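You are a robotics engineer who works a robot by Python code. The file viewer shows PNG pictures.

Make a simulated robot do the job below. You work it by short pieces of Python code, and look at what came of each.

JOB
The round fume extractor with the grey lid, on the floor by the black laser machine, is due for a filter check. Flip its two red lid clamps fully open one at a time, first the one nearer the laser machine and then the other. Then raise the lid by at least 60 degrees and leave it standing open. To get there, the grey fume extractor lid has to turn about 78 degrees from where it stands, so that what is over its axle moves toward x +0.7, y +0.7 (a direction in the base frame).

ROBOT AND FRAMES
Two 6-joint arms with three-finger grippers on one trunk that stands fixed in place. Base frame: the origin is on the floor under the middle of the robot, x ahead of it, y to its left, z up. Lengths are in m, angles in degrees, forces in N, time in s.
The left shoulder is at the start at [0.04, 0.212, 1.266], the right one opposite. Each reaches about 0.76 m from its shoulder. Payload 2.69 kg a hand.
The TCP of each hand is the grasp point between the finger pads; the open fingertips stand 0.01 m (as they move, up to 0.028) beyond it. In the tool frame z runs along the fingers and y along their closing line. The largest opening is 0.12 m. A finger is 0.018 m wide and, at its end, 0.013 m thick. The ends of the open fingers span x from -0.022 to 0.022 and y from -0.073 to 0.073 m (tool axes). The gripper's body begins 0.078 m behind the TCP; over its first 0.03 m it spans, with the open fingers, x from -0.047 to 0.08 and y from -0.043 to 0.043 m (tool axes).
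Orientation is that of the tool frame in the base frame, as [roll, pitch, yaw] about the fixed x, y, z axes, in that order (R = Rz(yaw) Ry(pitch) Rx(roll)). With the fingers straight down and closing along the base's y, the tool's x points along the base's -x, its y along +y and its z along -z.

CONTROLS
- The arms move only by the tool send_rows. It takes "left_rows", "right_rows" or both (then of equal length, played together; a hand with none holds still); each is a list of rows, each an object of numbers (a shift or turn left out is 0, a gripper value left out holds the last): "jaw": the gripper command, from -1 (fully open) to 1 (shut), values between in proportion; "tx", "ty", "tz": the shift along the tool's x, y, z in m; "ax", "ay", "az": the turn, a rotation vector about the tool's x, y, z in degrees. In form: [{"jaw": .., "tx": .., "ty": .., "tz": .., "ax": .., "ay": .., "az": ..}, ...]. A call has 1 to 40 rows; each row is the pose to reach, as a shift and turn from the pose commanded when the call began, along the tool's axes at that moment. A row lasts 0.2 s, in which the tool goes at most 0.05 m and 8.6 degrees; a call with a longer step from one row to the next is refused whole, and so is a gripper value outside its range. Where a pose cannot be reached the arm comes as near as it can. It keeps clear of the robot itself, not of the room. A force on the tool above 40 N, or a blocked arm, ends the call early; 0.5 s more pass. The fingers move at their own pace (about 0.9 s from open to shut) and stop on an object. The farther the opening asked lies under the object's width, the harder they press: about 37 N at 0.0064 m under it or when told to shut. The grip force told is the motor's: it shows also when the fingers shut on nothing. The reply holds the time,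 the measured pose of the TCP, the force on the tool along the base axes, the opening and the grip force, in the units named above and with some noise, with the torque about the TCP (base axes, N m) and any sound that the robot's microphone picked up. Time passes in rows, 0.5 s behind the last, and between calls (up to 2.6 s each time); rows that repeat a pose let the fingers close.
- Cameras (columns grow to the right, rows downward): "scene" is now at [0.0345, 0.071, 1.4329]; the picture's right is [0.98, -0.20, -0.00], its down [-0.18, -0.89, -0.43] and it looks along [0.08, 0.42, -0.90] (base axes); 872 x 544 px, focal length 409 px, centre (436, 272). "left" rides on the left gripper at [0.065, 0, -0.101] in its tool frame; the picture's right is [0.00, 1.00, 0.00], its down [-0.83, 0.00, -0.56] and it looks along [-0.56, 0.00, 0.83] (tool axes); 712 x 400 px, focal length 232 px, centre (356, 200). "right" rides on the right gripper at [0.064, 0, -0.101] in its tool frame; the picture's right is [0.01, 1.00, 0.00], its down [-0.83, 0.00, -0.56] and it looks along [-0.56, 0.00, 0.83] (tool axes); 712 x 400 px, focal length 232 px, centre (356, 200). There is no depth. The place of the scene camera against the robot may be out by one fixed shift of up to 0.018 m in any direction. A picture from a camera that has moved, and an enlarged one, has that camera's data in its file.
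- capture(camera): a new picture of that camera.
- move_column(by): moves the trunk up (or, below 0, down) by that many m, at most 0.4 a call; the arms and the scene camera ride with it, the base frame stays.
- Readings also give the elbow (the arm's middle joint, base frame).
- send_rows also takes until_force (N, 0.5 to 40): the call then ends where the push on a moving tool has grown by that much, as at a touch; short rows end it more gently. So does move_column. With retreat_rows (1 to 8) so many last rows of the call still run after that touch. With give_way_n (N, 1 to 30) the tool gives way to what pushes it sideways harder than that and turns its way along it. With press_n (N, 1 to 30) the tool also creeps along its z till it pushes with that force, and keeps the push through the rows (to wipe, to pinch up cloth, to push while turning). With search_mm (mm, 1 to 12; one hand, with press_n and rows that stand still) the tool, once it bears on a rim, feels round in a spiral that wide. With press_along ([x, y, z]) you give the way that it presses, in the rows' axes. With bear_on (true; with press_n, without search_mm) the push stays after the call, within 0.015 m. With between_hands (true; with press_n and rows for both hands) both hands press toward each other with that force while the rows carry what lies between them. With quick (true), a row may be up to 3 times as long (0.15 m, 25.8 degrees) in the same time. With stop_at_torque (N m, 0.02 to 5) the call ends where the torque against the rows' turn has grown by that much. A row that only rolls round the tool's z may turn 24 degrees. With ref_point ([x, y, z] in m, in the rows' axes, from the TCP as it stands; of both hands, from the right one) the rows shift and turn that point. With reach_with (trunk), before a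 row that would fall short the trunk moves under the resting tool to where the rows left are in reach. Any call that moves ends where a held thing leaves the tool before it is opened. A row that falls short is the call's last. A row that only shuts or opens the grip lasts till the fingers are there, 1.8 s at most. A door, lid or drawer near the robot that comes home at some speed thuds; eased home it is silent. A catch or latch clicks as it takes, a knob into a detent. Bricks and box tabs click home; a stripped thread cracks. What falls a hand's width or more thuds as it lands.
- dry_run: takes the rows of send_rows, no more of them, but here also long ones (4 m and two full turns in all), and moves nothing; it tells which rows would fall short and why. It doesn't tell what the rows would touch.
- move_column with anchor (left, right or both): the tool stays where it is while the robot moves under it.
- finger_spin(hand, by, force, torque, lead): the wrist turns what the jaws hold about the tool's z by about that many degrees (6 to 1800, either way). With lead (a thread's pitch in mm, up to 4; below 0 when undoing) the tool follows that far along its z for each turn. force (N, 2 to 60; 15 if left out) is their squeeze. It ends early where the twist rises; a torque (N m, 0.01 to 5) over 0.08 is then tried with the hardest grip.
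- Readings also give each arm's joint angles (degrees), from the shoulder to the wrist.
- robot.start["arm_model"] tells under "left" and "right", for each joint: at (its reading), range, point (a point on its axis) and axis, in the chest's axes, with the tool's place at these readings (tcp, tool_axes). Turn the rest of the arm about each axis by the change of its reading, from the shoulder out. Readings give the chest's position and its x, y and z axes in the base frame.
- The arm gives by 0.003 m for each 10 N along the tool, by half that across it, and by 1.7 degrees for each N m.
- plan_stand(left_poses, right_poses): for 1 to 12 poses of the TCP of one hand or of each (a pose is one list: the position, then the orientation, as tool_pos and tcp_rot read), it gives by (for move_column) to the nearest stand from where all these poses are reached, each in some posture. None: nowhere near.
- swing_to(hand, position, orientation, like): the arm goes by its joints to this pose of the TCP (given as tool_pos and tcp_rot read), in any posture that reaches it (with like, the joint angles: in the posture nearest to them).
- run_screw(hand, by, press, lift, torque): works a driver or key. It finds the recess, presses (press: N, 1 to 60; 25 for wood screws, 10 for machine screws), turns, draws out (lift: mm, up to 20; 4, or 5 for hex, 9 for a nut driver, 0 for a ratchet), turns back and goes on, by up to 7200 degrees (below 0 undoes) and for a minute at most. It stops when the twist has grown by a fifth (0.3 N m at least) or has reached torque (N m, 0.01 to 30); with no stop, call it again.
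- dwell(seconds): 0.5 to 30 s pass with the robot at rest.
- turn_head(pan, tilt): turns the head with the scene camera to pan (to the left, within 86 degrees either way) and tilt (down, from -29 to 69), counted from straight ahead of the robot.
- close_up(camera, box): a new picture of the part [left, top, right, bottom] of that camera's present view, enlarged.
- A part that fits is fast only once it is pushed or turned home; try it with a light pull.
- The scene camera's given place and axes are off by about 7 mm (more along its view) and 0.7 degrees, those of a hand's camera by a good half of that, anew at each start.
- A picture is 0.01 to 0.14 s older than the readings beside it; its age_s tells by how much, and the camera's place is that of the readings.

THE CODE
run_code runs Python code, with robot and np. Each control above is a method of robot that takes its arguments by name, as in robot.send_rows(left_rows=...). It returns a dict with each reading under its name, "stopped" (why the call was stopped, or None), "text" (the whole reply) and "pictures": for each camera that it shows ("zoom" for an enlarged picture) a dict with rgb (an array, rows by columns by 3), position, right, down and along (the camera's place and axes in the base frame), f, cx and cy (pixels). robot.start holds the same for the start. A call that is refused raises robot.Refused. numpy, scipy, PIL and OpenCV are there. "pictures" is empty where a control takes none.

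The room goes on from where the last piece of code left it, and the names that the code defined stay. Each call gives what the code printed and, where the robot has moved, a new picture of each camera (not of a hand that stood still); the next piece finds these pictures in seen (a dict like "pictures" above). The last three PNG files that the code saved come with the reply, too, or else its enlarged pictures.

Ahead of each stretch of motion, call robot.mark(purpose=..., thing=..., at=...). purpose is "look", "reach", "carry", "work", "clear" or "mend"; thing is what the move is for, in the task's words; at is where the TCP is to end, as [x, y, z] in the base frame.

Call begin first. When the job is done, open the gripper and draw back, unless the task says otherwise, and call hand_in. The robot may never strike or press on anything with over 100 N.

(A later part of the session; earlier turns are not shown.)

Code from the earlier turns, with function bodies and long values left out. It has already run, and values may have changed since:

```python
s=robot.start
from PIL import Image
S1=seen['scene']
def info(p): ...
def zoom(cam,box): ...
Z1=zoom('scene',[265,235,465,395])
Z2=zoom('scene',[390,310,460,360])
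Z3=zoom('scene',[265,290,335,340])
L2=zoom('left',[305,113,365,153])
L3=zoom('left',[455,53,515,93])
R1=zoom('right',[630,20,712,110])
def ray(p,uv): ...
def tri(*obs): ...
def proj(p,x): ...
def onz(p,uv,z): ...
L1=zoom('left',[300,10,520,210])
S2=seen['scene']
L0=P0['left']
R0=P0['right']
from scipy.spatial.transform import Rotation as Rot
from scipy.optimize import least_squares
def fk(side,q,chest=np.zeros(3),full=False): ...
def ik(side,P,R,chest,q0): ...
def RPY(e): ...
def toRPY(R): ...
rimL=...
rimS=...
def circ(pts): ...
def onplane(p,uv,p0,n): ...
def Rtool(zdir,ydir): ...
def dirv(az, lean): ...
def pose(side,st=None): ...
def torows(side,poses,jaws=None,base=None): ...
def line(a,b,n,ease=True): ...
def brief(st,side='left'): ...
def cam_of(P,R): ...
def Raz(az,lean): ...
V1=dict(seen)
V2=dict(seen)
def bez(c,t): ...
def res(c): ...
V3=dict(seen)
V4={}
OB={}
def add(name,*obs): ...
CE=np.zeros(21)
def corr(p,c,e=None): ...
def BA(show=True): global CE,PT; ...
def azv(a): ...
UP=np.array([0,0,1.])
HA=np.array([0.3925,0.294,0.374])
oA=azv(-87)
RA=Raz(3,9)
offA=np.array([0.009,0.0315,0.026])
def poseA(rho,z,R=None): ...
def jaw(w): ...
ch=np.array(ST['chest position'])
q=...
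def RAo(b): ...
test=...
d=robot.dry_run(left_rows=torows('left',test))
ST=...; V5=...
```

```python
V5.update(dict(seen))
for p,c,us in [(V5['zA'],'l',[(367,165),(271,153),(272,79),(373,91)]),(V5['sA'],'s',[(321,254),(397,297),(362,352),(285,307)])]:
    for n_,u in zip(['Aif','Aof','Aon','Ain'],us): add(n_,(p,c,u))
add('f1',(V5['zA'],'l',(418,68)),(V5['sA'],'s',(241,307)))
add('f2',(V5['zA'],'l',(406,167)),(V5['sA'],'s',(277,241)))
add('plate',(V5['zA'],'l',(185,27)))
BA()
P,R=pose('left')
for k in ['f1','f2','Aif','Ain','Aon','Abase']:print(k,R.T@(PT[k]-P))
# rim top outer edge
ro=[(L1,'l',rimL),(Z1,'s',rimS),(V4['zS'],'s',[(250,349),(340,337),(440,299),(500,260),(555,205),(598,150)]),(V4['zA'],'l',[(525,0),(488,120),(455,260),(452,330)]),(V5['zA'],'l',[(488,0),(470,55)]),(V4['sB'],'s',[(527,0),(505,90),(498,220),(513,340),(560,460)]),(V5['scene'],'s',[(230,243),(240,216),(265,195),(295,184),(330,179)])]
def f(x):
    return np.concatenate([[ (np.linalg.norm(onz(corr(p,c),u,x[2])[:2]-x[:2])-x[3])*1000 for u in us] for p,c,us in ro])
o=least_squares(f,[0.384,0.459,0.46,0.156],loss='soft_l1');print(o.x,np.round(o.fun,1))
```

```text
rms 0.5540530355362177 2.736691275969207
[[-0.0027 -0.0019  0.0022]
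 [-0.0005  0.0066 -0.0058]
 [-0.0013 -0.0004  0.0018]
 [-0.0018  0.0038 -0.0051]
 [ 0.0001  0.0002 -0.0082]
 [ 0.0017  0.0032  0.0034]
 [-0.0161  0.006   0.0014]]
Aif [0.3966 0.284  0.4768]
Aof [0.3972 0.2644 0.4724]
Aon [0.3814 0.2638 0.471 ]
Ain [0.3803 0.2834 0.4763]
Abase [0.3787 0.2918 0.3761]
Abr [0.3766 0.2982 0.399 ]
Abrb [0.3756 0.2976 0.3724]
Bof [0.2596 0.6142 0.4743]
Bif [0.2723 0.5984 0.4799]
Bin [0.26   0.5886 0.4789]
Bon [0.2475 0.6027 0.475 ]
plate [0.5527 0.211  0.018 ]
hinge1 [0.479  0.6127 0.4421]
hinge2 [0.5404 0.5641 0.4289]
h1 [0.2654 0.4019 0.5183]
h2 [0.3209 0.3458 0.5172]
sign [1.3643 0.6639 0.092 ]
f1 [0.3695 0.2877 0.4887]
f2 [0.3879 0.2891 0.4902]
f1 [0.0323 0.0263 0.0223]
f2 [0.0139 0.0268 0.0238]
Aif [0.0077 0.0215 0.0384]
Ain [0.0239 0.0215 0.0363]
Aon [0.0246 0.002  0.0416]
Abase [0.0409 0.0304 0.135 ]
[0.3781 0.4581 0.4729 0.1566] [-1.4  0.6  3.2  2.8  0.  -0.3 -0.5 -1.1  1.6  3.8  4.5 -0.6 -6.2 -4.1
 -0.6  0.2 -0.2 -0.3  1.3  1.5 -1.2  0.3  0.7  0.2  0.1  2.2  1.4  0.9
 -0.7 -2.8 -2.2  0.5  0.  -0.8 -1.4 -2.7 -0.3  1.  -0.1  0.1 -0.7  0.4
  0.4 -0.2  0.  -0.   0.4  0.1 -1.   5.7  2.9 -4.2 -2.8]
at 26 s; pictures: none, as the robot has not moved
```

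```python
KN=[]  # (picture,cam,uv,(P,R),x,y,zindex)
pl0=pose('left',s);pr0=pose('right',s);pl5=pose('left')
for u,x in [((527,245),.022),((503,315),.004),((492,346),-.004)]:KN.append((L1,'l',u,pl0,x,.06,0))
for u,x,y in [((237,159),.009,-.06),((245,190),-.009,-.06),((470,210),-.022,.06)]:KN.append((L0,'l',u,pl0,x,y,0))
for u,x,y in [((245,167),.009,-.06),((251,195),-.009,-.06),((477,142),.022,.06),((467,175),.004,.06),((456,211),-.022,.06)]:KN.append((R0,'r',u,pr0,x,y,0))
for u,x,y in [((418,68),.022,.0252),((406,167),.004,.0252),((401,209),-.004,.0252),((391,288),-.022,.0252),((123,141),.009,-.0252),((131,229),-.009,-.0252)]:KN.append((V5['zA'],'l',u,pl5,x,y,1))
for u,x,y in [((241,307),.022,.0252),((277,241),.004,.0252),((473,345),.009,-.0252)]:KN.append((V5['sA'],'s',u,pl5,x,y,1))
OB.pop('f1');OB.pop('f2')
CE=np.zeros(24)
def corr(p,c,e=None):
    e=CE if e is None else e;j='slr'.index(c);i=j*6
    R=np.c_[p['right'],p['down'],p['along']];R2=R@Rot.from_rotvec(e[i+3:i+6]).as_matrix()
    q={k:p[k] for k in ('cx','cy')};q['f']=p['f']*(1+e[21+j])
    q.update(position=np.array(p['position'])+R@e[i:i+3]+(e[18:21] if c=='s' else 0),right=R2[:,0],down=R2[:,1],along=R2[:,2]);return q
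def BA(show=True):
    global CE,PT,ZT
    names=list(OB);X0=np.array([tri(*[(corr(p,c),u) for p,c,u in OB[n_]])[0] for n_ in names])
    sig=np.r_[[.004,.004,.009],[.008]*3,[.003,.003,.007],[.006]*3,[.003,.003,.007],[.006]*3,[.008]*3,[.004]*3]
    def rs(p,c,u,P,e):
        q=corr(p,c,e);dist=np.linalg.norm(P-q['position'])
        return list((proj(q,P)-u)/np.sqrt(1.0+(p['f']*0.0007/dist)**2+(p['f']*0.0012)**2))
    def f(x):
        e=x[:24];X=x[26:].reshape(-1,3);out=[]
        for n_,P in zip(names,X):
            for p,c,u in OB[n_]: out+=rs(p,c,u,P,e)
        for p,c,u,(P,R),a,b,k in KN: out+=rs(p,c,u,P+R@[a,b,x[24+k]],e)
        return np.r_[out,e/sig,(x[24]-0.01)/0.001]
    o=least_squares(f,np.r_[CE,0.01,0.026,X0.ravel()],loss='soft_l1',x_scale=0.01)
    CE=o.x[:24];ZT=o.x[24:26];PT=dict(zip(names,o.x[26:].reshape(-1,3)))
    if show:
        print('rms',np.sqrt(np.mean(o.fun**2)),np.abs(o.fun).max());print(CE.reshape(-1,3),ZT)
        for k,v in PT.items():print(k,v)
BA()
P,R=pose('left')
for k in ['Aif','Ain','Aon','Abase']:print(k,R.T@(PT[k]-P))
def f(x):
    return np.concatenate([[ (np.linalg.norm(onz(corr(p,c),u,x[2])[:2]-x[:2])-x[3])*1000 for u in us] for p,c,us in ro])
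o=least_squares(f,[0.384,0.459,0.46,0.156],loss='soft_l1');print(o.x,np.round(o.fun,1))
```

```text
rms 0.6901377746055174 5.567708790469625
[[-0.0027 -0.002   0.0042]
 [-0.001   0.0066 -0.0079]
 [-0.0024  0.0076  0.0098]
 [-0.0034  0.0045 -0.0059]
 [ 0.0005  0.0039 -0.0046]
 [-0.0008  0.0005  0.01  ]
 [-0.0055  0.0054  0.0039]
 [ 0.0007 -0.0037 -0.0004]] [0.0044 0.0225]
Aif [0.4073 0.2831 0.4786]
Aof [0.4079 0.2635 0.4741]
Aon [0.392  0.2629 0.4729]
Ain [0.391  0.2824 0.4782]
Abase [0.3895 0.2907 0.3784]
Abr [0.3874 0.2971 0.4014]
Abrb [0.3865 0.2965 0.3744]
Bof [0.27   0.6121 0.4758]
Bif [0.2827 0.5964 0.4815]
Bin [0.2704 0.5865 0.4806]
Bon [0.258  0.6006 0.4765]
plate [0.5635 0.2101 0.0204]
hinge1 [0.4896 0.6122 0.4434]
hinge2 [0.5517 0.5643 0.4286]
h1 [0.2761 0.4004 0.5203]
h2 [0.3315 0.3446 0.5189]
sign [1.3658 0.6604 0.1007]
Aif [-0.003   0.02    0.0383]
Ain [0.0131 0.0201 0.0361]
Aon [0.0138 0.0006 0.0414]
Abase [0.03   0.0288 0.1345]
[0.3886 0.4568 0.4744 0.1562] [-1.5  0.6  3.3  2.9  0.1 -0.3 -0.6 -1.2  1.4  3.6  4.2 -1.  -6.6 -4.4
 -0.6  0.2 -0.1 -0.2  1.4  1.6 -1.   0.4  0.8  0.1 -0.   2.1  1.3  0.8
 -0.8 -2.8 -2.2  0.5 -0.  -0.8 -1.6 -2.8 -0.5  1.  -0.   0.2 -0.5  0.5
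  0.5 -0.3 -0.  -0.   0.4  0.2 -1.1  5.5  2.6 -4.5 -3. ]
at 26 s; pictures: none, as the robot has not moved
```

```python
HA=np.array([0.398,0.293,0.380]);offA=np.array([0.009,0.0315,0.024]);C=np.array([0.3886,0.4568,0])
def bA(phi): return float(np.interp(phi,[10,45,90,115,135],[0,7,11,11,9]))
def arcA(phi,r=0.077): return poseA(r*np.sin(np.radians(phi)),r*np.cos(np.radians(phi)),RAo(bA(phi)))
pl=[poseA(0,0.106),poseA(0.0005,0.100),poseA(0.0008,0.094),poseA(0.003,0.090),poseA(0.008,0.087),poseA(0.014,0.084)]
pl+=[arcA(14,0.083),arcA(18.5,0.081),arcA(23,0.079)]+[arcA(a) for a in np.arange(27,80,4.)]+[arcA(a) for a in np.arange(82,116,2.5)]
print(len(pl))
rows=torows('left',pl);d=robot.dry_run(left_rows=rows);print(d['text'])
if 'fall short' not in d['text']:
    robot.mark(purpose='work',thing='red lid clamp nearer the laser machine',at=[float(v) for v in pl[-1][0]])
    ST=robot.send_rows(left_rows=rows,until_force=7);print(ST['text'])
    P,R=pose('left');t=P+R@offA-HA;print('rho,z,phi',t@oA,t[2],np.degrees(np.arctan2(t@oA,t[2])))
    V6={'zA':zoom('left',[300,50,580,210]),'sA':zoom('scene',[365,250,475,325])}
```

```text
37
every row is in reach
time_s: 31.6
left_tool_pos: [0.4059, 0.1957, 0.4399]
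left_tcp_rot: [-171.1, 8.7, -175.5]
left_contact_force: [-0.2, -0.1, 1.4]
left_torque: [0.01, 0.06, 0.0]
left_gripper_width: 0.0503
left_grasp_force: 0.1
left_joint angles: [12.8, 2.5, 0.0, 88.7, 10.7, -92.2, 4.7]
left_elbow: [0.1334, 0.226, 0.6341]
right_tool_pos: [0.281, -0.4217, 0.5367]
right_tcp_rot: [-180.0, 4.9, 179.9]
right_contact_force: [1.1, 0.0, -0.1]
right_torque: [0.01, -0.03, -0.01]
right_gripper_width: 0.1198
right_grasp_force: 0.0
right_joint angles: [-16.9, 67.6, 0.0, 112.7, 61.3, -78.1, 21.5]
right_elbow: [0.0327, -0.4839, 0.8007]
left joints allow a turn about the tool's z of: [170.0, -160.0]
trunk travel left (down, up): [-0.041, 0.456]
chest position: [-0.0001, 0.0009, 0.9132]
chest axes: [[1.0, 0.0, 0.0002], [0.0, 1.0, 0.0002], [-0.0002, -0.0002, 1.0]]
head pan, tilt: [27.9, 58.0]
stopped in row 22 (left hand): the force on the tool changed by as much as was asked; the commanded pose now lies on the row's line, as far along as the tool got
rho,z,phi 0.07030151367429881 0.030283134173256898 66.69551834624004
at 32 s; pictures: scene, left, 060_zoom.png, 061_zoom.png
```

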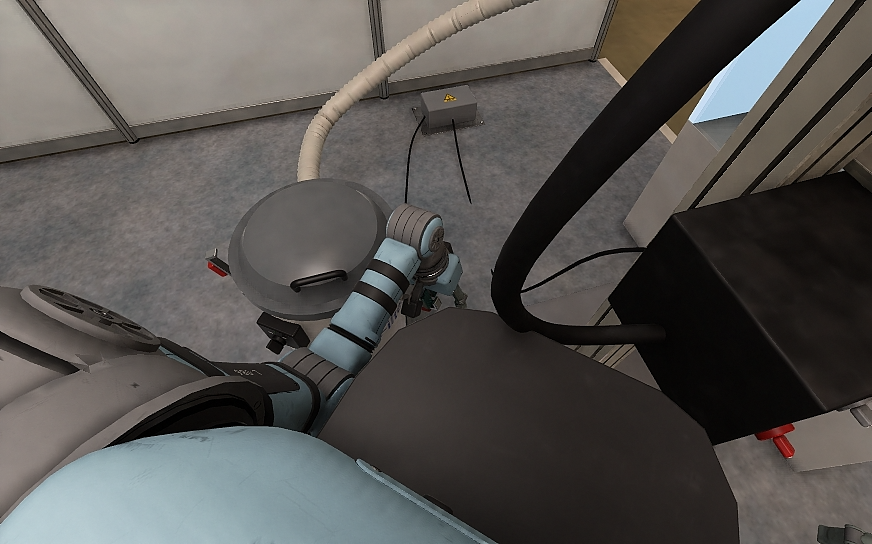

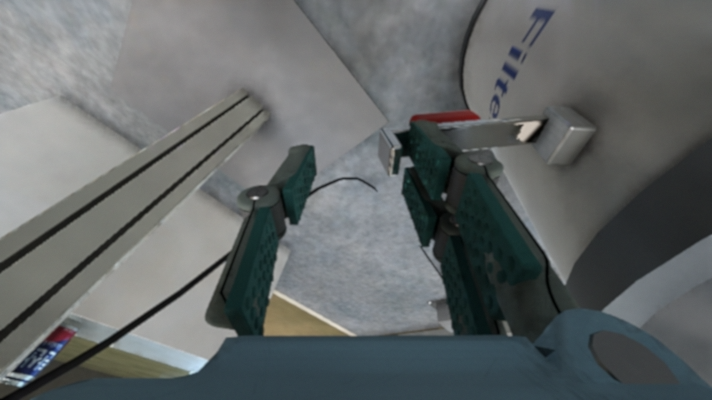

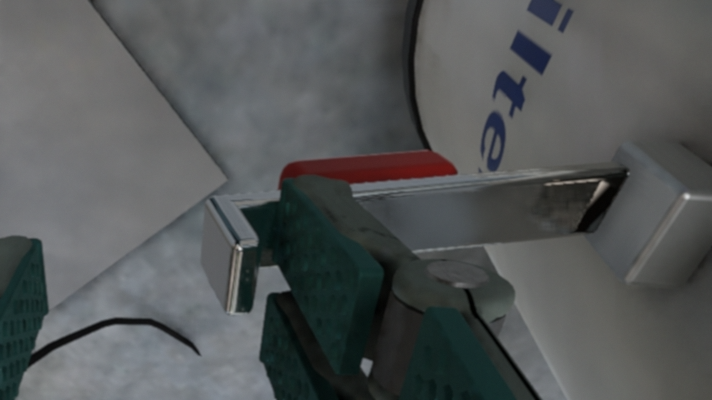

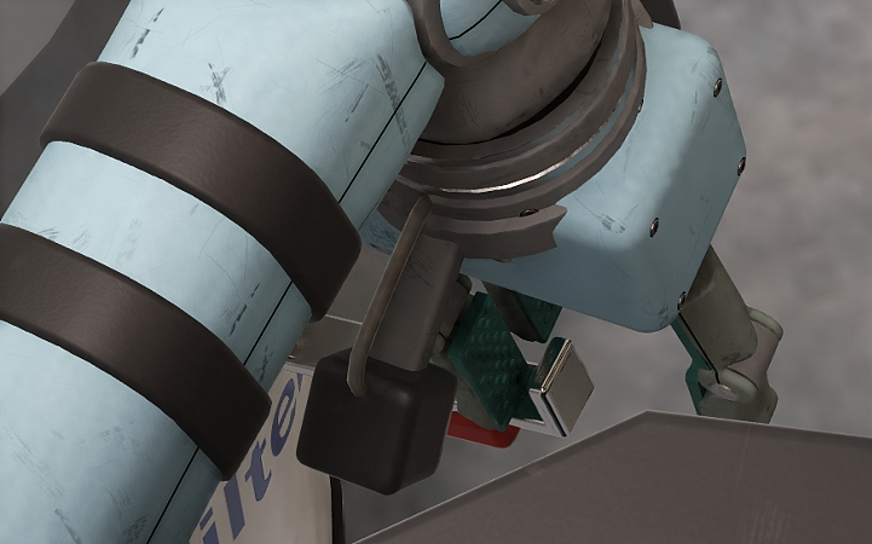

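```python
V6.update(dict(seen))
def lever_angle(p,c,uv,pt0,H,o,th0):
    ax=np.cross(UP,o);q=corr(p,c);best=[]
    for a in np.arange(-20,140,0.25):
        X=H+Rot.from_rotvec(ax*np.radians(a)).apply(pt0-H);best.append((np.linalg.norm(proj(q,X)-uv),a+th0))
    return np.round(min(best),1)
for k,u,v in [('Aon',(208,200),(564,436)),('Ain',(237,247),(544,392)),('Aif',(227,312),(570,339)),('Aof',(201,262),(595,387))]:
    print(k,lever_angle(V6['zA'],'l',u,PT[k],HA,oA,16.4),lever_angle(V6['sA'],'s',v,PT[k],HA,oA,16.4),tri((corr(V6['zA'],'l'),u),(corr(V6['sA'],'s'),v)))
for k in ['Abr','Abrb','plate','Abase']:print(k,proj(corr(V6['zA'],'l'),PT[k]))
```

```text
Aon [ 6.3 69.9] [ 1.3 70.2] (array([0.3931, 0.1992, 0.4164]), array([0.0005, 0.0005]))
Ain [ 7.8 70.6] [ 2.2 70.9] (array([0.3941, 0.2059, 0.4322]), array([0.0003, 0.0003]))
Aif [ 3.8 71.2] [ 1.1 70.4] (array([0.4102, 0.2068, 0.4315]), array([0.0005, 0.0005]))
Aof [ 1.4 70.2] [ 0.5 70.4] (array([0.4105, 0.1996, 0.4126]), array([0.0001, 0.0001]))
Abr [695.4537 197.3799]
Abrb [634.0186 142.4085]
plate [228.1616 179.2987]
Abase [608.2046 158.7137]
at 32 s; pictures: none, as the robot has not moved
```

```python
pl=[arcA(a) for a in np.arange(67.7,80,1.0)]
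ST=robot.send_rows(left_rows=torows('left',pl),until_force=12);brief(ST)
P,R=pose('left');t=P+R@offA-HA;print('rho,z,phi',t@oA,t[2],np.degrees(np.arctan2(t@oA,t[2])))
V7={'zA':zoom('left',[300,50,580,210]),'sA':zoom('scene',[365,250,475,325]),'sL':zoom('scene',[190,170,430,350])}
```

```text
stopped: stopped in row 5 (left hand): the force on the tool changed by as much as was asked; the commanded pose now lies on the row's line, as far along as the tool got
left_tool_pos [0.4096, 0.1934, 0.4403]
left_tcp_rot [-170.8, 8.3, -175.2]
left_contact_force [-2.0, 0.2, 4.1]
left_torque [0.09, 0.12, 0.01]
left_gripper_width 0.0503
left_grasp_force 1.1
left_joint angles [13.5, 2.5, 0.0, 87.8, 10.9, -92.2, 4.9]
left_elbow [0.1353, 0.2234, 0.6344]
chest [-0.0003, 0.0008, 0.9132] [-0.041, 0.456]
rho,z,phi 0.07297588039949329 0.03057416460237916 67.26813884515379
at 33 s; pictures: scene, 064_zoom.png, 065_zoom.png, 066_zoom.png
```

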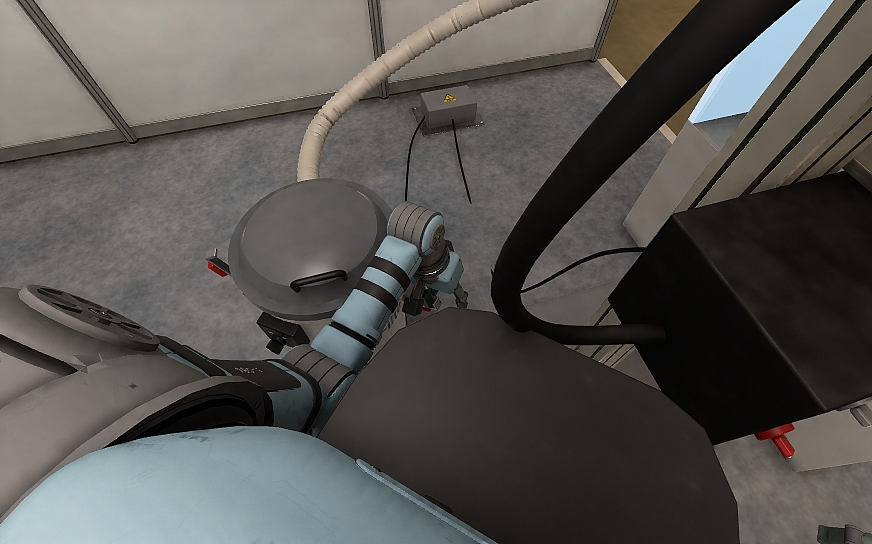

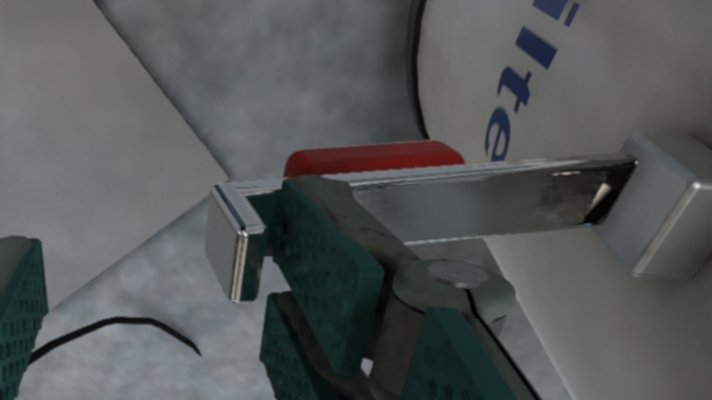

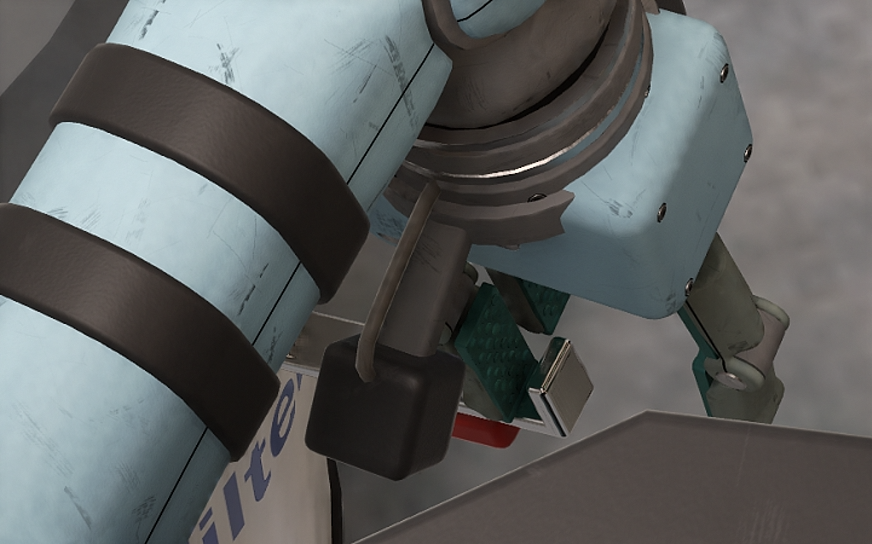

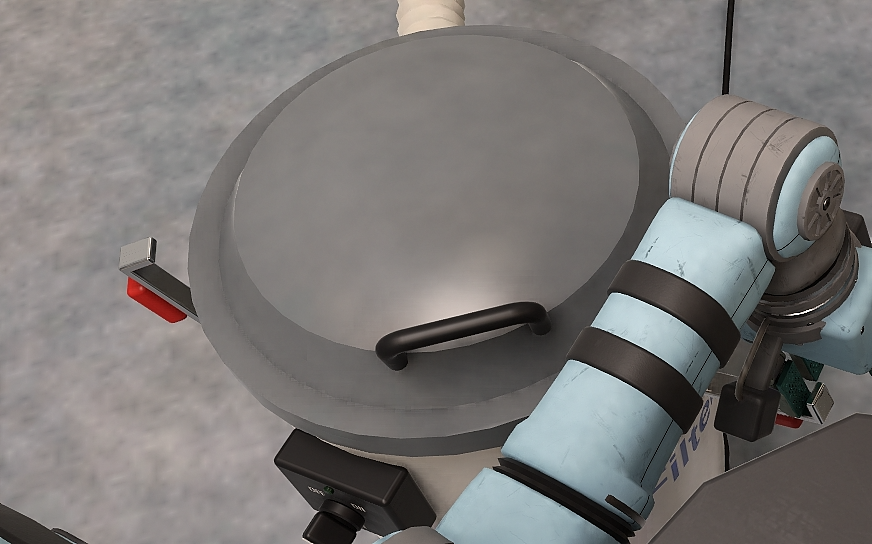

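```python
from scipy.interpolate import PchipInterpolator
def spline(keys,step=0.035,astep=6.5,nmin=3,n=None):
    Ps=np.array([k[0] for k in keys]);Rs=Rot.from_matrix([k[1] for k in keys])
    rv=np.array([(Rs[0].inv()*r_).as_rotvec() for r_ in Rs])
    seg=[max(np.linalg.norm(Ps[i+1]-Ps[i])/step,np.degrees((Rs[i].inv()*Rs[i+1]).magnitude())/astep,1e-3) for i in range(len(keys)-1)]
    T=np.r_[0,np.cumsum(seg)];n=n or max(nmin,int(np.ceil(T[-1]*1.15)))
    u=np.arange(1,n+1)/n;u=(0.5*u+0.5*(3*u*u-2*u**3))*T[-1]
    fp=PchipInterpolator(T,Ps);fr=PchipInterpolator(T,rv)
    return [(fp(t),(Rs[0]*Rot.from_rotvec(fr(t))).as_matrix()) for t in u]
oB=azv(129.8);HB=C+0.1641*oB+UP*0.381;offB=np.array([0.003,-0.0315,0.024])
def RBo(b,lean=12): return Rot.from_rotvec(np.radians(b)*azv(39.8)).as_matrix()@Raz(39.8,lean)
def poseB(rho,z,R=None):
    R=RBo(0) if R is None else R
    return (HB+oB*rho+UP*z-R@offB,R)
def arcB(phi,r=0.077): return poseB(r*np.sin(np.radians(phi)),r*np.cos(np.radians(phi)),RBo(bA(phi)))
P,R=pose('left')
keys=[(P,R),(P+[-0.005,0.012,0.07],R),(np.array([0.39,0.24,0.575]),Raz(8,10)),(np.array([0.345,0.40,0.605]),Raz(22,12)),(np.array([0.275,0.60,0.58]),RBo(0)),poseB(0.0,0.118)]
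pl=spline(keys);rows=torows('left',pl)
d=robot.dry_run(left_rows=rows+torows('left',[poseB(0,0.09),arcB(30),arcB(50),arcB(72)]));print(len(rows),d['text'])
print(np.array([p for p,_ in pl]))
if 'fall short' not in d['text']:
    robot.mark(purpose='reach',thing='the other red lid clamp',at=[float(v) for v in pl[-1][0]])
    ST=robot.send_rows(left_rows=rows);brief(ST)
    V8={'zB':zoom('left',[220,60,440,200]),'sB':zoom('scene',[165,215,275,295]),'sA':zoom('scene',[365,260,475,330])}
```

```text
20 left hand would fall short: row 5, 6, 7, 8, 9, 13, 14, 15, 16, 17, 18, 19, 20, 21, 22, 23 (row 5: joint 5 at its end (1 is at the shoulder); short by 0.015 m and 2.0 degrees; another posture of the arm reaches the last pose; with reach_with the robot looks for a place from which the rows are in reach)
[[0.4091 0.1946 0.4576]
 [0.4078 0.1978 0.4783]
 [0.4056 0.2031 0.5016]
 [0.4021 0.2111 0.5283]
 [0.3961 0.2248 0.5582]
 [0.3888 0.2434 0.5767]
 [0.3807 0.2692 0.5866]
 [0.3716 0.3027 0.5949]
 [0.3617 0.3405 0.601 ]
 [0.3512 0.379  0.6044]
 [0.3404 0.4151 0.6049]
 [0.3285 0.4557 0.6037]
 [0.3162 0.4978 0.6011]
 [0.3041 0.5364 0.5973]
 [0.2931 0.5677 0.5925]
 [0.2836 0.589  0.5869]
 [0.2758 0.5994 0.5808]
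 [0.2699 0.603  0.5667]
 [0.2653 0.6051 0.5434]
 [0.2618 0.6058 0.5231]]
at 33 s; pictures: scene
```

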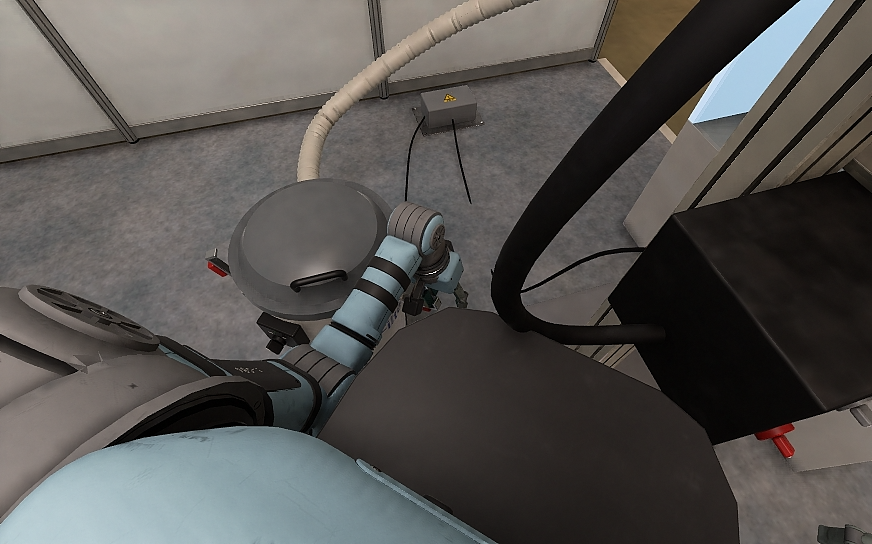

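```python
ch=np.array(ST['chest position'])
def chk(pl,q=None,every=1):
    q=ST['left_joint angles'] if q is None else q
    for i,(P_,R_) in enumerate(pl):
        q,e=ik('left',P_,R_,ch,q)
        if i%every==0 or i==len(pl)-1:print(i+1,np.round(P_,3),np.round(q),round(e,1),np.round(fk('left',q,ch,True)[2][3],3))
    return q
chk(pl+[poseB(0,0.09),arcB(30),arcB(50),arcB(72)],every=2)
for b,l in [(0,5),(0,12),(8,12),(15,12),(8,20),(15,20)]:
    print(b,l);chk([poseB(0,0.15,RBo(b,l)),poseB(0,0.09,RBo(b,l)),poseB(0.05,0.06,RBo(b+7,l)),poseB(0.073,0.024,RBo(b+11,l))],q=[30,60,0,80,60,-90,10])
```

```text
1 [0.409 0.195 0.458] [ 14.   3.   0.  91.  11. -96.   6.] 0.0 [0.137 0.226 0.636]
3 [0.406 0.203 0.502] [  15.    5.    0.  100.   14. -106.    8.] 0.0 [0.144 0.237 0.639]
5 [0.396 0.225 0.558] [  15.    7.    0.  114.   11. -115.   11.] 9.7 [0.142 0.246 0.64 ]
7 [0.381 0.269 0.587] [  13.   21.    0.  122.   26. -115.   23.] 16.6 [0.127 0.318 0.652]
9 [0.362 0.341 0.601] [  13.   37.    0.  121.   39. -115.   35.] 3.3 [0.117 0.391 0.692]
11 [0.34  0.415 0.605] [  3.  60.   0. 116.  55. -97.  45.] 0.0 [0.074 0.467 0.77 ]
13 [0.316 0.498 0.601] [-21.  90.   0. 105.  75. -64.  51.] 5.1 [0.065 0.506 0.903]
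15 [0.293 0.568 0.593] [-23.  90.   0.  88.  84. -62.  38.] 12.7 [0.065 0.506 0.902]
17 [0.276 0.599 0.581] [-27.  90.   0.  79.  90. -59.  31.] 13.8 [0.064 0.506 0.901]
19 [0.265 0.605 0.543] [-37.  90.   0.  79.  92. -46.  30.] 7.2 [0.062 0.506 0.896]
21 [0.262 0.606 0.495] [-23.  73.   0.  75.  73. -52.  27.] 0.0 [0.031 0.493 0.822]
23 [0.226 0.648 0.458] [-15.  64.   0.  62.  62. -55.  18.] 0.0 [0.033 0.476 0.782]
24 [0.218 0.659 0.434] [ -9.  58.   0.  54.  56. -54.  11.] 0.0 [0.044 0.463 0.757]
0 5
1 [0.264 0.608 0.555] [-29.  87.   0.  75.  93. -57.  23.] 0.0 [0.057 0.506 0.887]
2 [0.264 0.608 0.495] [ -7.  66.   0.  65.  69. -69.  17.] 0.0 [0.052 0.48  0.791]
3 [0.234 0.644 0.469] [ -3.  61.   0.  55.  59. -68.  10.] 0.0 [0.061 0.47  0.772]
4 [0.221 0.66  0.435] [  6.  55.   0.  41.  49. -64.   3.] 0.0 [0.086 0.453 0.749]
0 12
1 [0.262 0.606 0.555] [-34.  90.   0.  77.  93. -51.  28.] 12.2 [0.062 0.506 0.898]
2 [0.262 0.606 0.495] [-23.  73.   0.  75.  73. -52.  27.] 0.0 [0.031 0.493 0.822]
3 [0.232 0.642 0.469] [-17.  66.   0.  66.  63. -55.  21.] 0.0 [0.03  0.481 0.792]
4 [0.218 0.658 0.435] [ -9.  58.   0.  55.  53. -55.  14.] 0.0 [0.044 0.462 0.756]
8 12
1 [0.264 0.603 0.559] [-33.  90.   0.  86.  77. -56.  43.] 6.7 [0.063 0.506 0.898]
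2 [0.264 0.603 0.499] [-17.  69.   0.  80.  58. -64.  35.] 0.0 [0.035 0.486 0.804]
3 [0.234 0.639 0.472] [-14.  63.   0.  71.  48. -64.  28.] 0.0 [0.035 0.474 0.777]
4 [0.221 0.654 0.438] [ -7.  55.   0.  60.  38. -62.  22.] 0.0 [0.048 0.454 0.745]
15 12
1 [0.266 0.6   0.562] [-26.  85.   0.  91.  63. -66.  48.] 0.0 [0.053 0.505 0.877]
2 [0.266 0.6   0.502] [-11.  63.   0.  82.  45. -75.  36.] 0.0 [0.043 0.475 0.779]
3 [0.237 0.635 0.475] [ -9.  59.   0.  73.  36. -72.  31.] 0.0 [0.043 0.463 0.758]
4 [0.224 0.651 0.44 ] [ -3.  52.   0.  62.  26. -68.  25.] 0.0 [0.056 0.443 0.73 ]
8 20
1 [0.262 0.601 0.559] [-35.  90.   0.  92.  64. -55.  56.] 17.9 [0.062 0.506 0.897]
2 [0.262 0.601 0.499] [-32.  76.   0.  88.  52. -49.  51.] 0.0 [0.025 0.497 0.837]
3 [0.232 0.637 0.472] [-26.  67.   0.  80.  44. -53.  42.] 0.0 [0.014 0.482 0.798]
4 [0.219 0.652 0.438] [-18.  57.   0.  69.  35. -53.  34.] 0.0 [0.018 0.46  0.755]
15 20
1 [0.264 0.598 0.562] [-35.  90.   0.  97.  55. -60.  63.] 9.1 [0.062 0.506 0.897]
2 [0.264 0.598 0.502] [-23.  68.   0.  91.  41. -64.  49.] 0.0 [0.023 0.485 0.803]
3 [0.234 0.633 0.475] [-20.  62.   0.  82.  32. -63.  42.] 0.0 [0.018 0.471 0.774]
4 [0.221 0.649 0.44 ] [-14.  53.   0.  71.  23. -61.  35.] 0.0 [0.025 0.448 0.737]
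at 33 s; pictures: none, as the robot has not moved
```

```python
def RBo(b,lean=7): return Rot.from_rotvec(np.radians(b)*azv(39.8)).as_matrix()@Raz(39.8,lean)
def poseB(rho,z,R=None):
    R=RBo(6) if R is None else R
    return (HB+oB*rho+UP*z-R@offB,R)
def arcB(phi,r=0.077): return poseB(r*np.sin(np.radians(phi)),r*np.cos(np.radians(phi)),RBo(float(np.interp(phi,[10,70],[6,12]))))
keys=[(P,R),(P+[-0.005,0.012,0.07],Rtool(dirv(-30,14),azv(95))),(np.array([0.39,0.24,0.572]),Rtool(dirv(0,20),azv(98))),(np.array([0.36,0.40,0.598]),Rtool(dirv(45,15),azv(112))),(np.array([0.285,0.585,0.575]),RBo(10,5)),poseB(0.0,0.116)]
pl=spline(keys);rows=torows('left',pl)
chk(pl+[poseB(0,0.09),arcB(30),arcB(50),arcB(72)],every=2)
d=robot.dry_run(left_rows=rows+torows('left',[poseB(0,0.09),arcB(30),arcB(50),arcB(72)]));print(len(rows),d['text'])
if 'fall short' not in d['text']:
    robot.mark(purpose='reach',thing='the other red lid clamp',at=[float(v) for v in pl[-1][0]])
    ST=robot.send_rows(left_rows=rows);brief(ST)
    V8={'zB':zoom('left',[220,60,440,200]),'sB':zoom('scene',[165,215,275,295]),'sA':zoom('scene',[365,260,475,330])}
```

```text
1 [0.409 0.195 0.458] [ 14.   3.   0.  92.  11. -96.   6.] 0.0 [0.136 0.226 0.635]
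3 [0.405 0.204 0.503] [  14.    4.    0.  103.   12. -105.    8.] 0.0 [0.135 0.233 0.636]
5 [0.394 0.228 0.561] [  12.    7.    0.  120.    9. -112.   11.] 0.0 [0.125 0.246 0.634]
7 [0.382 0.278 0.584] [  11.   17.    0.  125.   15. -115.   20.] 2.9 [0.12  0.3   0.644]
9 [0.369 0.356 0.596] [  12.   34.    0.  120.   29. -115.   32.] 1.5 [0.117 0.378 0.683]
11 [0.351 0.431 0.597] [   9.   50.    0.  112.   41. -108.   39.] 0.0 [0.098 0.438 0.733]
13 [0.325 0.507 0.592] [  4.  63.   0. 100.  53. -98.  41.] 0.0 [0.077 0.475 0.784]
15 [0.298 0.564 0.582] [  0.  70.   0.  88.  59. -91.  36.] 0.0 [0.067 0.488 0.811]
17 [0.278 0.593 0.564] [ -7.  73.   0.  82.  64. -81.  33.] 0.0 [0.057 0.494 0.826]
19 [0.265 0.605 0.524] [-13.  72.   0.  77.  67. -69.  29.] 0.0 [0.046 0.492 0.819]
21 [0.241 0.634 0.476] [ -8.  63.   0.  63.  59. -67.  18.] 0.0 [0.05  0.474 0.779]
23 [0.22  0.659 0.435] [  1.  56.   0.  47.  49. -62.   7.] 0.0 [0.071 0.455 0.749]
19 every row is in reach
stopped: None
left_tool_pos [0.2672, 0.6067, 0.5181]
left_tcp_rot [175.0, 7.2, -141.2]
left_contact_force [0.0, 0.4, -0.6]
left_torque [0.02, 0.01, -0.03]
left_gripper_width 0.0503
left_grasp_force 0.0
left_joint angles [-13.1, 71.1, 0.0, 75.0, 66.9, -68.1, 27.0]
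left_elbow [0.0444, 0.4879, 0.8149]
chest [0.0001, 0.0011, 0.9132] [-0.041, 0.456]
at 37 s; pictures: scene, left, 072_zoom.png, 073_zoom.png, 074_zoom.png
```

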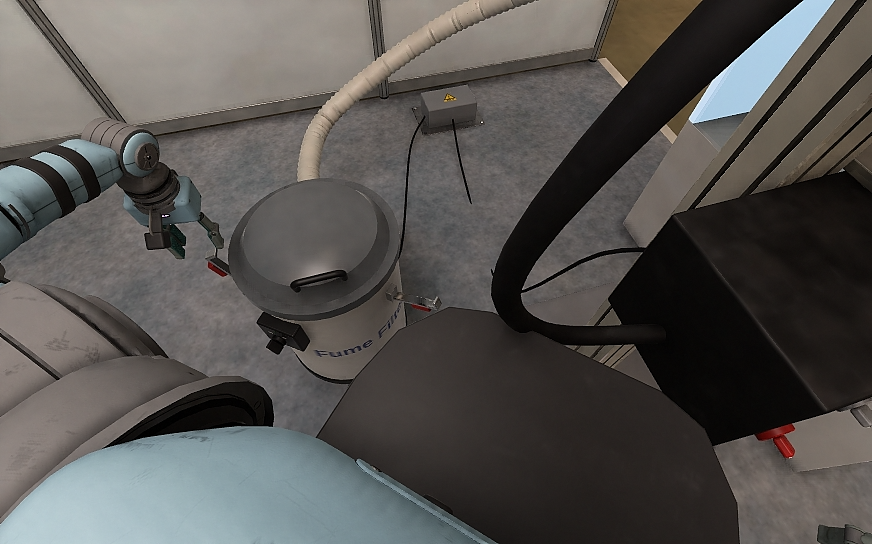

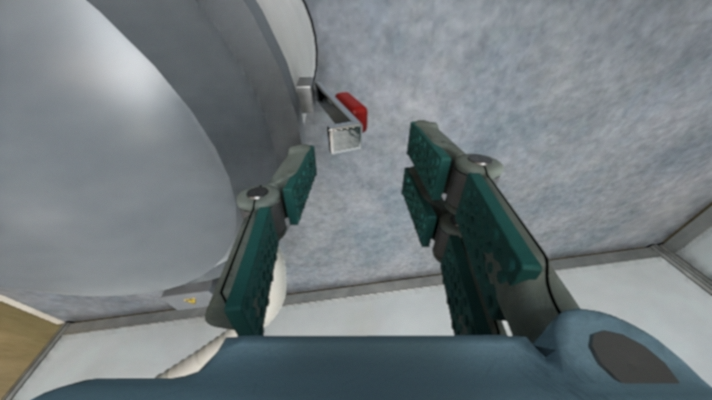

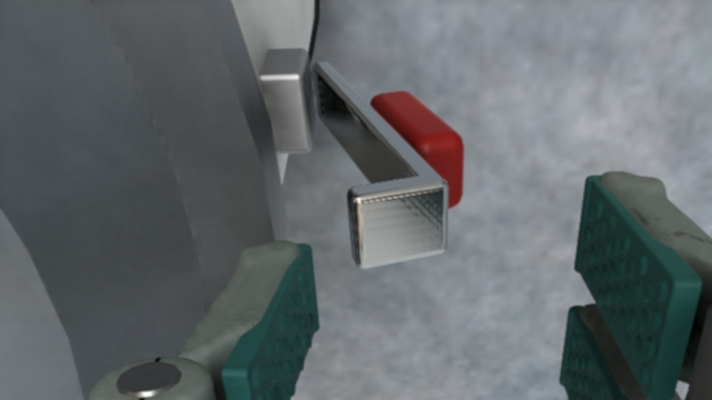

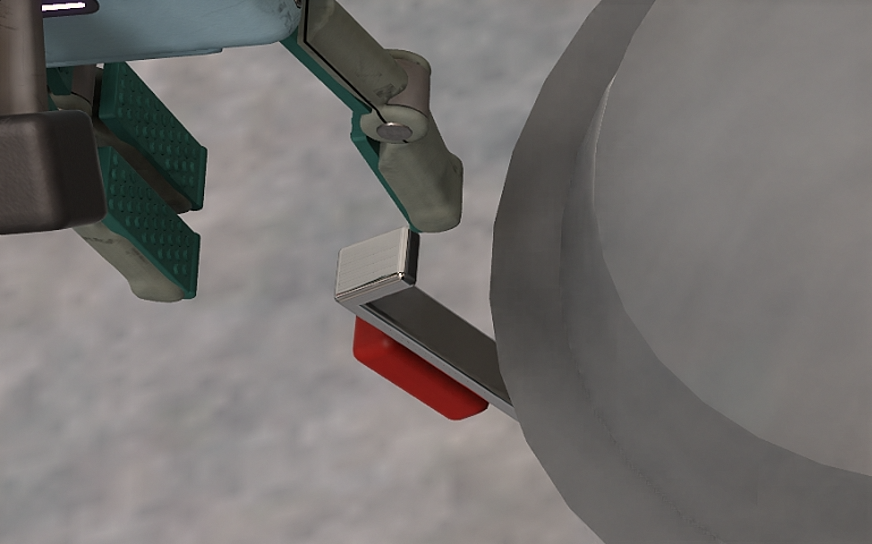

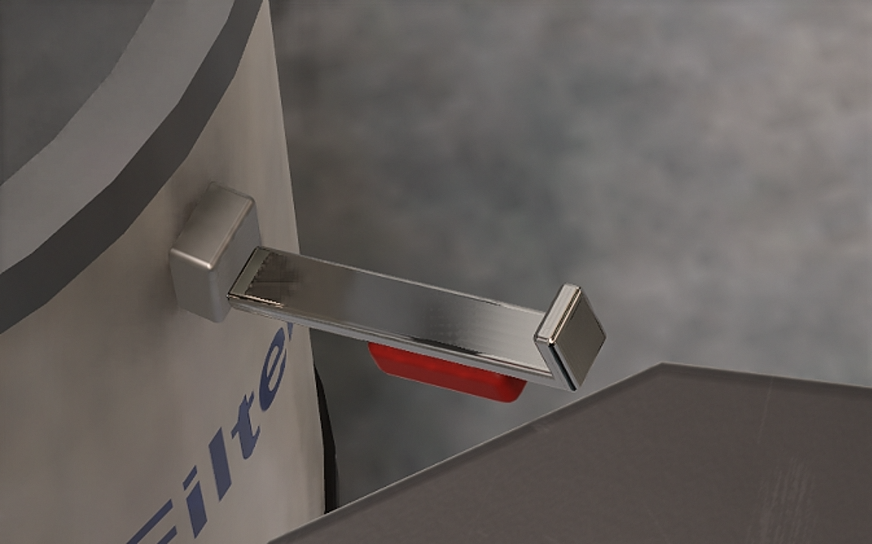

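```python
V8.update(dict(seen));pl8=pose('left')
for p,c,us in [(V8['zB'],'l',[(446,252),(362,267),(357,198),(445,186)]),(V8['sB'],'s',[(339,250),(408,228),(402,276),(335,298)])]:
    for n_,u in zip(['Bof','Bif','Bin','Bon'],us): add(n_,(p,c,u))
add('sign',(V8['left'],'l',(190,300)))
for u,x,y in [((196,296),.022,.0252),((200,235),.004,.0252),((202,207),-.004,.0252),((207,148),-.022,.0252),((413,229),.009,-.0252)]:KN.append((V8['sB'],'s',u,pl8,x,y,1))
add('h1',(V7['sL'],'s',(390,346)));add('h2',(V7['sL'],'s',(535,312)))
BA()
P,R=pose('left')
for k in ['Bif','Bin','Bon']:print(k,R.T@(PT[k]-P))
ro+=[(V7['sL'],'s',[(189,250),(203,183),(245,125),(320,66),(400,37),(490,26),(560,35),(625,65),(680,120),(200,322),(240,380),(300,418),(400,438),(500,424)]),(V8['sA'],'s',[(232,0),(200,65),(157,135),(87,210),(0,273)])]
o=least_squares(f,[0.384,0.459,0.46,0.156],loss='soft_l1');print(o.x,np.round(o.fun,1))
tb=azv(39.8)
for k in ['Bif','Bin','Bon','Bof']:t=PT[k]-HB;print(k,t@oB,t@tb,t[2])
for k in ['Aif','Ain','Aon','Aof']:t=PT[k]-HA;print(k,t@oA,t@azv(3),t[2])
```

```text
rms 0.6753376115732646 5.498801960186957
[[-0.0022 -0.0018  0.004 ]
 [ 0.0001  0.0052 -0.0095]
 [-0.0027  0.0074  0.0101]
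 [-0.0045  0.0058 -0.0052]
 [ 0.0005  0.0038 -0.0045]
 [-0.0011  0.0006  0.0096]
 [-0.0057  0.0048  0.003 ]
 [-0.0005 -0.0076 -0.0004]] [0.0045 0.0228]
Aif [0.4072 0.2833 0.4783]
Aof [0.4078 0.2637 0.4739]
Aon [0.3919 0.2631 0.4726]
Ain [0.391  0.2826 0.4778]
Abase [0.3894 0.2911 0.3779]
Abr [0.3872 0.2974 0.401 ]
Abrb [0.3863 0.2968 0.3742]
Bof [0.2701 0.6156 0.4718]
Bif [0.283  0.6009 0.4759]
Bin [0.2706 0.5906 0.4757]
Bon [0.2581 0.6049 0.4717]
plate [0.5627 0.2109 0.0215]
hinge1 [0.4884 0.6122 0.4461]
hinge2 [0.5498 0.5641 0.4322]
h1 [0.2769 0.4015 0.5171]
h2 [0.3317 0.3451 0.5179]
sign [1.3597 0.66   0.1074]
Bif [-0.0033 -0.0182  0.0416]
Bin [ 0.0127 -0.0182  0.0397]
Bon [0.014  0.0004 0.0452]
[0.3887 0.4583 0.4718 0.157 ] [-1.1  0.8  3.3  2.7 -0.2 -0.6 -0.7 -0.8  2.3  4.8  5.6  0.3 -5.6 -3.7
 -0.9  0.1 -0.2 -0.2  1.6  1.8 -1.   0.4  0.7 -0.  -0.2  1.8  1.   0.4
 -1.2 -3.2 -2.5  0.  -0.4 -1.2 -1.9 -3.1 -0.6  1.2  0.2  0.6 -0.1  0.5
  0.5 -0.1  0.  -0.1  0.3 -0.  -1.   5.9  3.3 -3.7 -2.2 -0.7  2.1  1.
  1.7 -0.9 -0.9 -0.3 -1.4 -1.2 -0.4  0.3  0.4  0.2 -0.3 -0.2  0.2  1.4
  1.4  0.1]
Bif 0.014167102442649735 0.011129883115374876 0.09485603638836965
Bin 0.014245421630276065 -0.005049604222836384 0.09472792610446584
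Bon 0.03322469981596516 -0.005464436015718767 0.09067170132691016
Bof 0.033756661833284095 0.010548736360190958 0.09081544097631289
Aif 0.010134981319163103 0.008681203247096257 0.09825632798019401
Ain 0.010026713372951461 -0.007580883920448166 0.09782165091766998
Aon 0.02954708579109297 -0.007627762969172799 0.0925978379696481
Aof 0.02976726054036119 0.00825238763965368 0.09387346089820275
at 37 s; pictures: none, as the robot has not moved
```

```python
HB=HB+0.003*oB+0.003*tb-0.002*UP;C=np.array([0.3887,0.4583,0])
pl=[poseB(-0.001,0.111),poseB(0.001,0.105),poseB(0.0013,0.099),poseB(0.0015,0.094),poseB(0.0035,0.090),poseB(0.008,0.087),poseB(0.014,0.084)]
pl+=[arcB(14,0.083),arcB(18.5,0.081),arcB(23,0.079)]+[arcB(a) for a in np.arange(27,60,4.)]+[arcB(a) for a in np.arange(61.5,80,1.5)]
rows=torows('left',pl);d=robot.dry_run(left_rows=rows);print(len(pl),d['text'])
if 'fall short' not in d['text']:
    robot.mark(purpose='work',thing='the other red lid clamp',at=[float(v) for v in arcB(67)[0]])
    ST=robot.send_rows(left_rows=rows,until_force=9);brief(ST)
    P,R=pose('left');t=P+R@offB-HB;print('rho,z,phi',t@oB,t[2],np.degrees(np.arctan2(t@oB,t[2])))
    V9={'zB':zoom('left',[120,50,400,210]),'sB':zoom('scene',[140,235,250,315])}
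```

```text
32 every row is in reach
stopped: stopped in row 28 (left hand): the force on the tool changed by as much as was asked; the commanded pose now lies on the row's line, as far along as the tool got
left_tool_pos [0.2198, 0.6622, 0.4391]
left_tcp_rot [168.1, 7.0, -141.2]
left_contact_force [-0.2, -2.7, 4.2]
left_torque [-0.11, -0.04, 0.02]
left_gripper_width 0.0503
left_grasp_force 0.3
left_joint angles [1.7, 56.2, 0.0, 46.0, 49.6, -62.3, 6.8]
left_elbow [0.074, 0.456, 0.751]
chest [-0.0004, 0.0001, 0.914] [-0.041, 0.456]
rho,z,phi 0.07287396403887826 0.029978208233528758 67.63917341811946
at 44 s; pictures: scene, left, 078_zoom.png, 079_zoom.png
```

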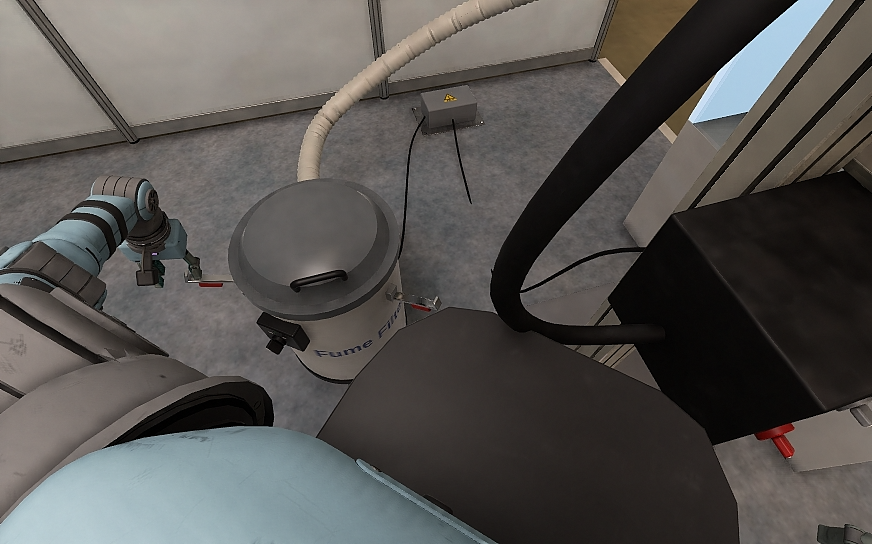

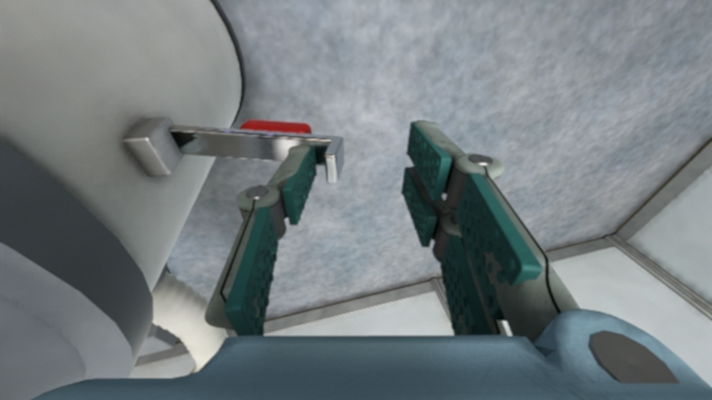

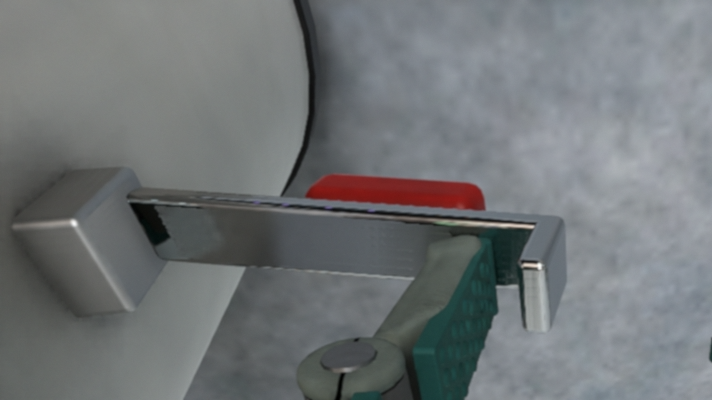

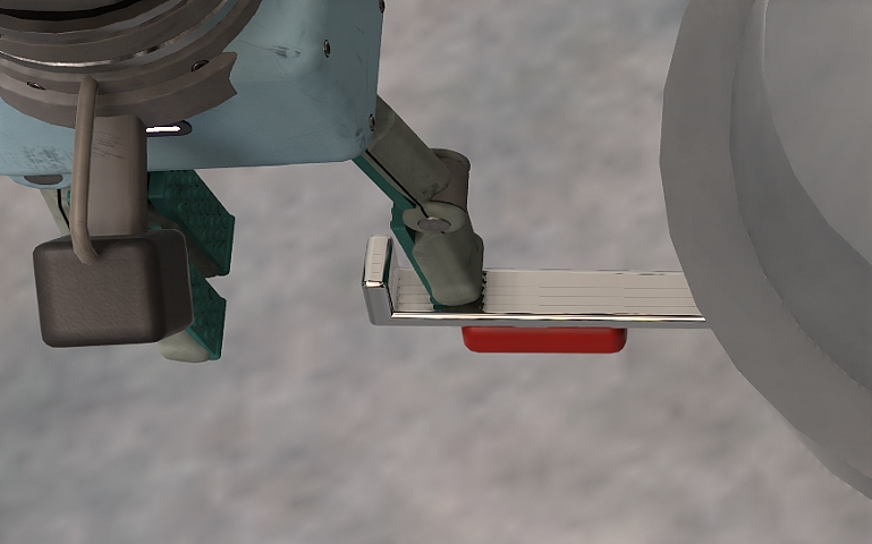

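```python
V9.update(dict(seen))
for k,u,v in [('Bon',(563,218),(372,324)),('Bin',(543,265),(363,282)),('Bif',(546,332),(369,237))]:
    print(k,lever_angle(V9['zB'],'l',u,PT[k],HB,oB,17),lever_angle(V9['sB'],'s',v,PT[k],HB,oB,17),tri((corr(V9['zB'],'l'),u),(corr(V9['sB'],'s'),v)))
V9['zH']=zoom('left',[70,250,280,400]);V9['sH']=zoom('scene',[270,250,370,320])
Image.fromarray(V9['zH']['rgb']).save('a.png');Image.fromarray(V9['sH']['rgb']).save('b.png')
Image.fromarray(np.vstack([V2['zH']['rgb'],np.array(Image.fromarray(V5['left']['rgb'][0:100,534:712]).resize((712,400),Image.LANCZOS))])).save('c.png')
```

```text
Bon [ 5.2 71.8] [ 7.4 71. ] (array([0.2166, 0.6533, 0.4102]), array([0.0002, 0.0002]))
Bin [ 9.2 72.2] [13.7 71. ] (array([0.2212, 0.6475, 0.4303]), array([0.0002, 0.0002]))
Bif [ 8.4 71.8] [13.6 72. ] (array([0.2328, 0.6569, 0.431 ]), array([0.0003, 0.0003]))
at 44 s; pictures: a.png, b.png, c.png
```

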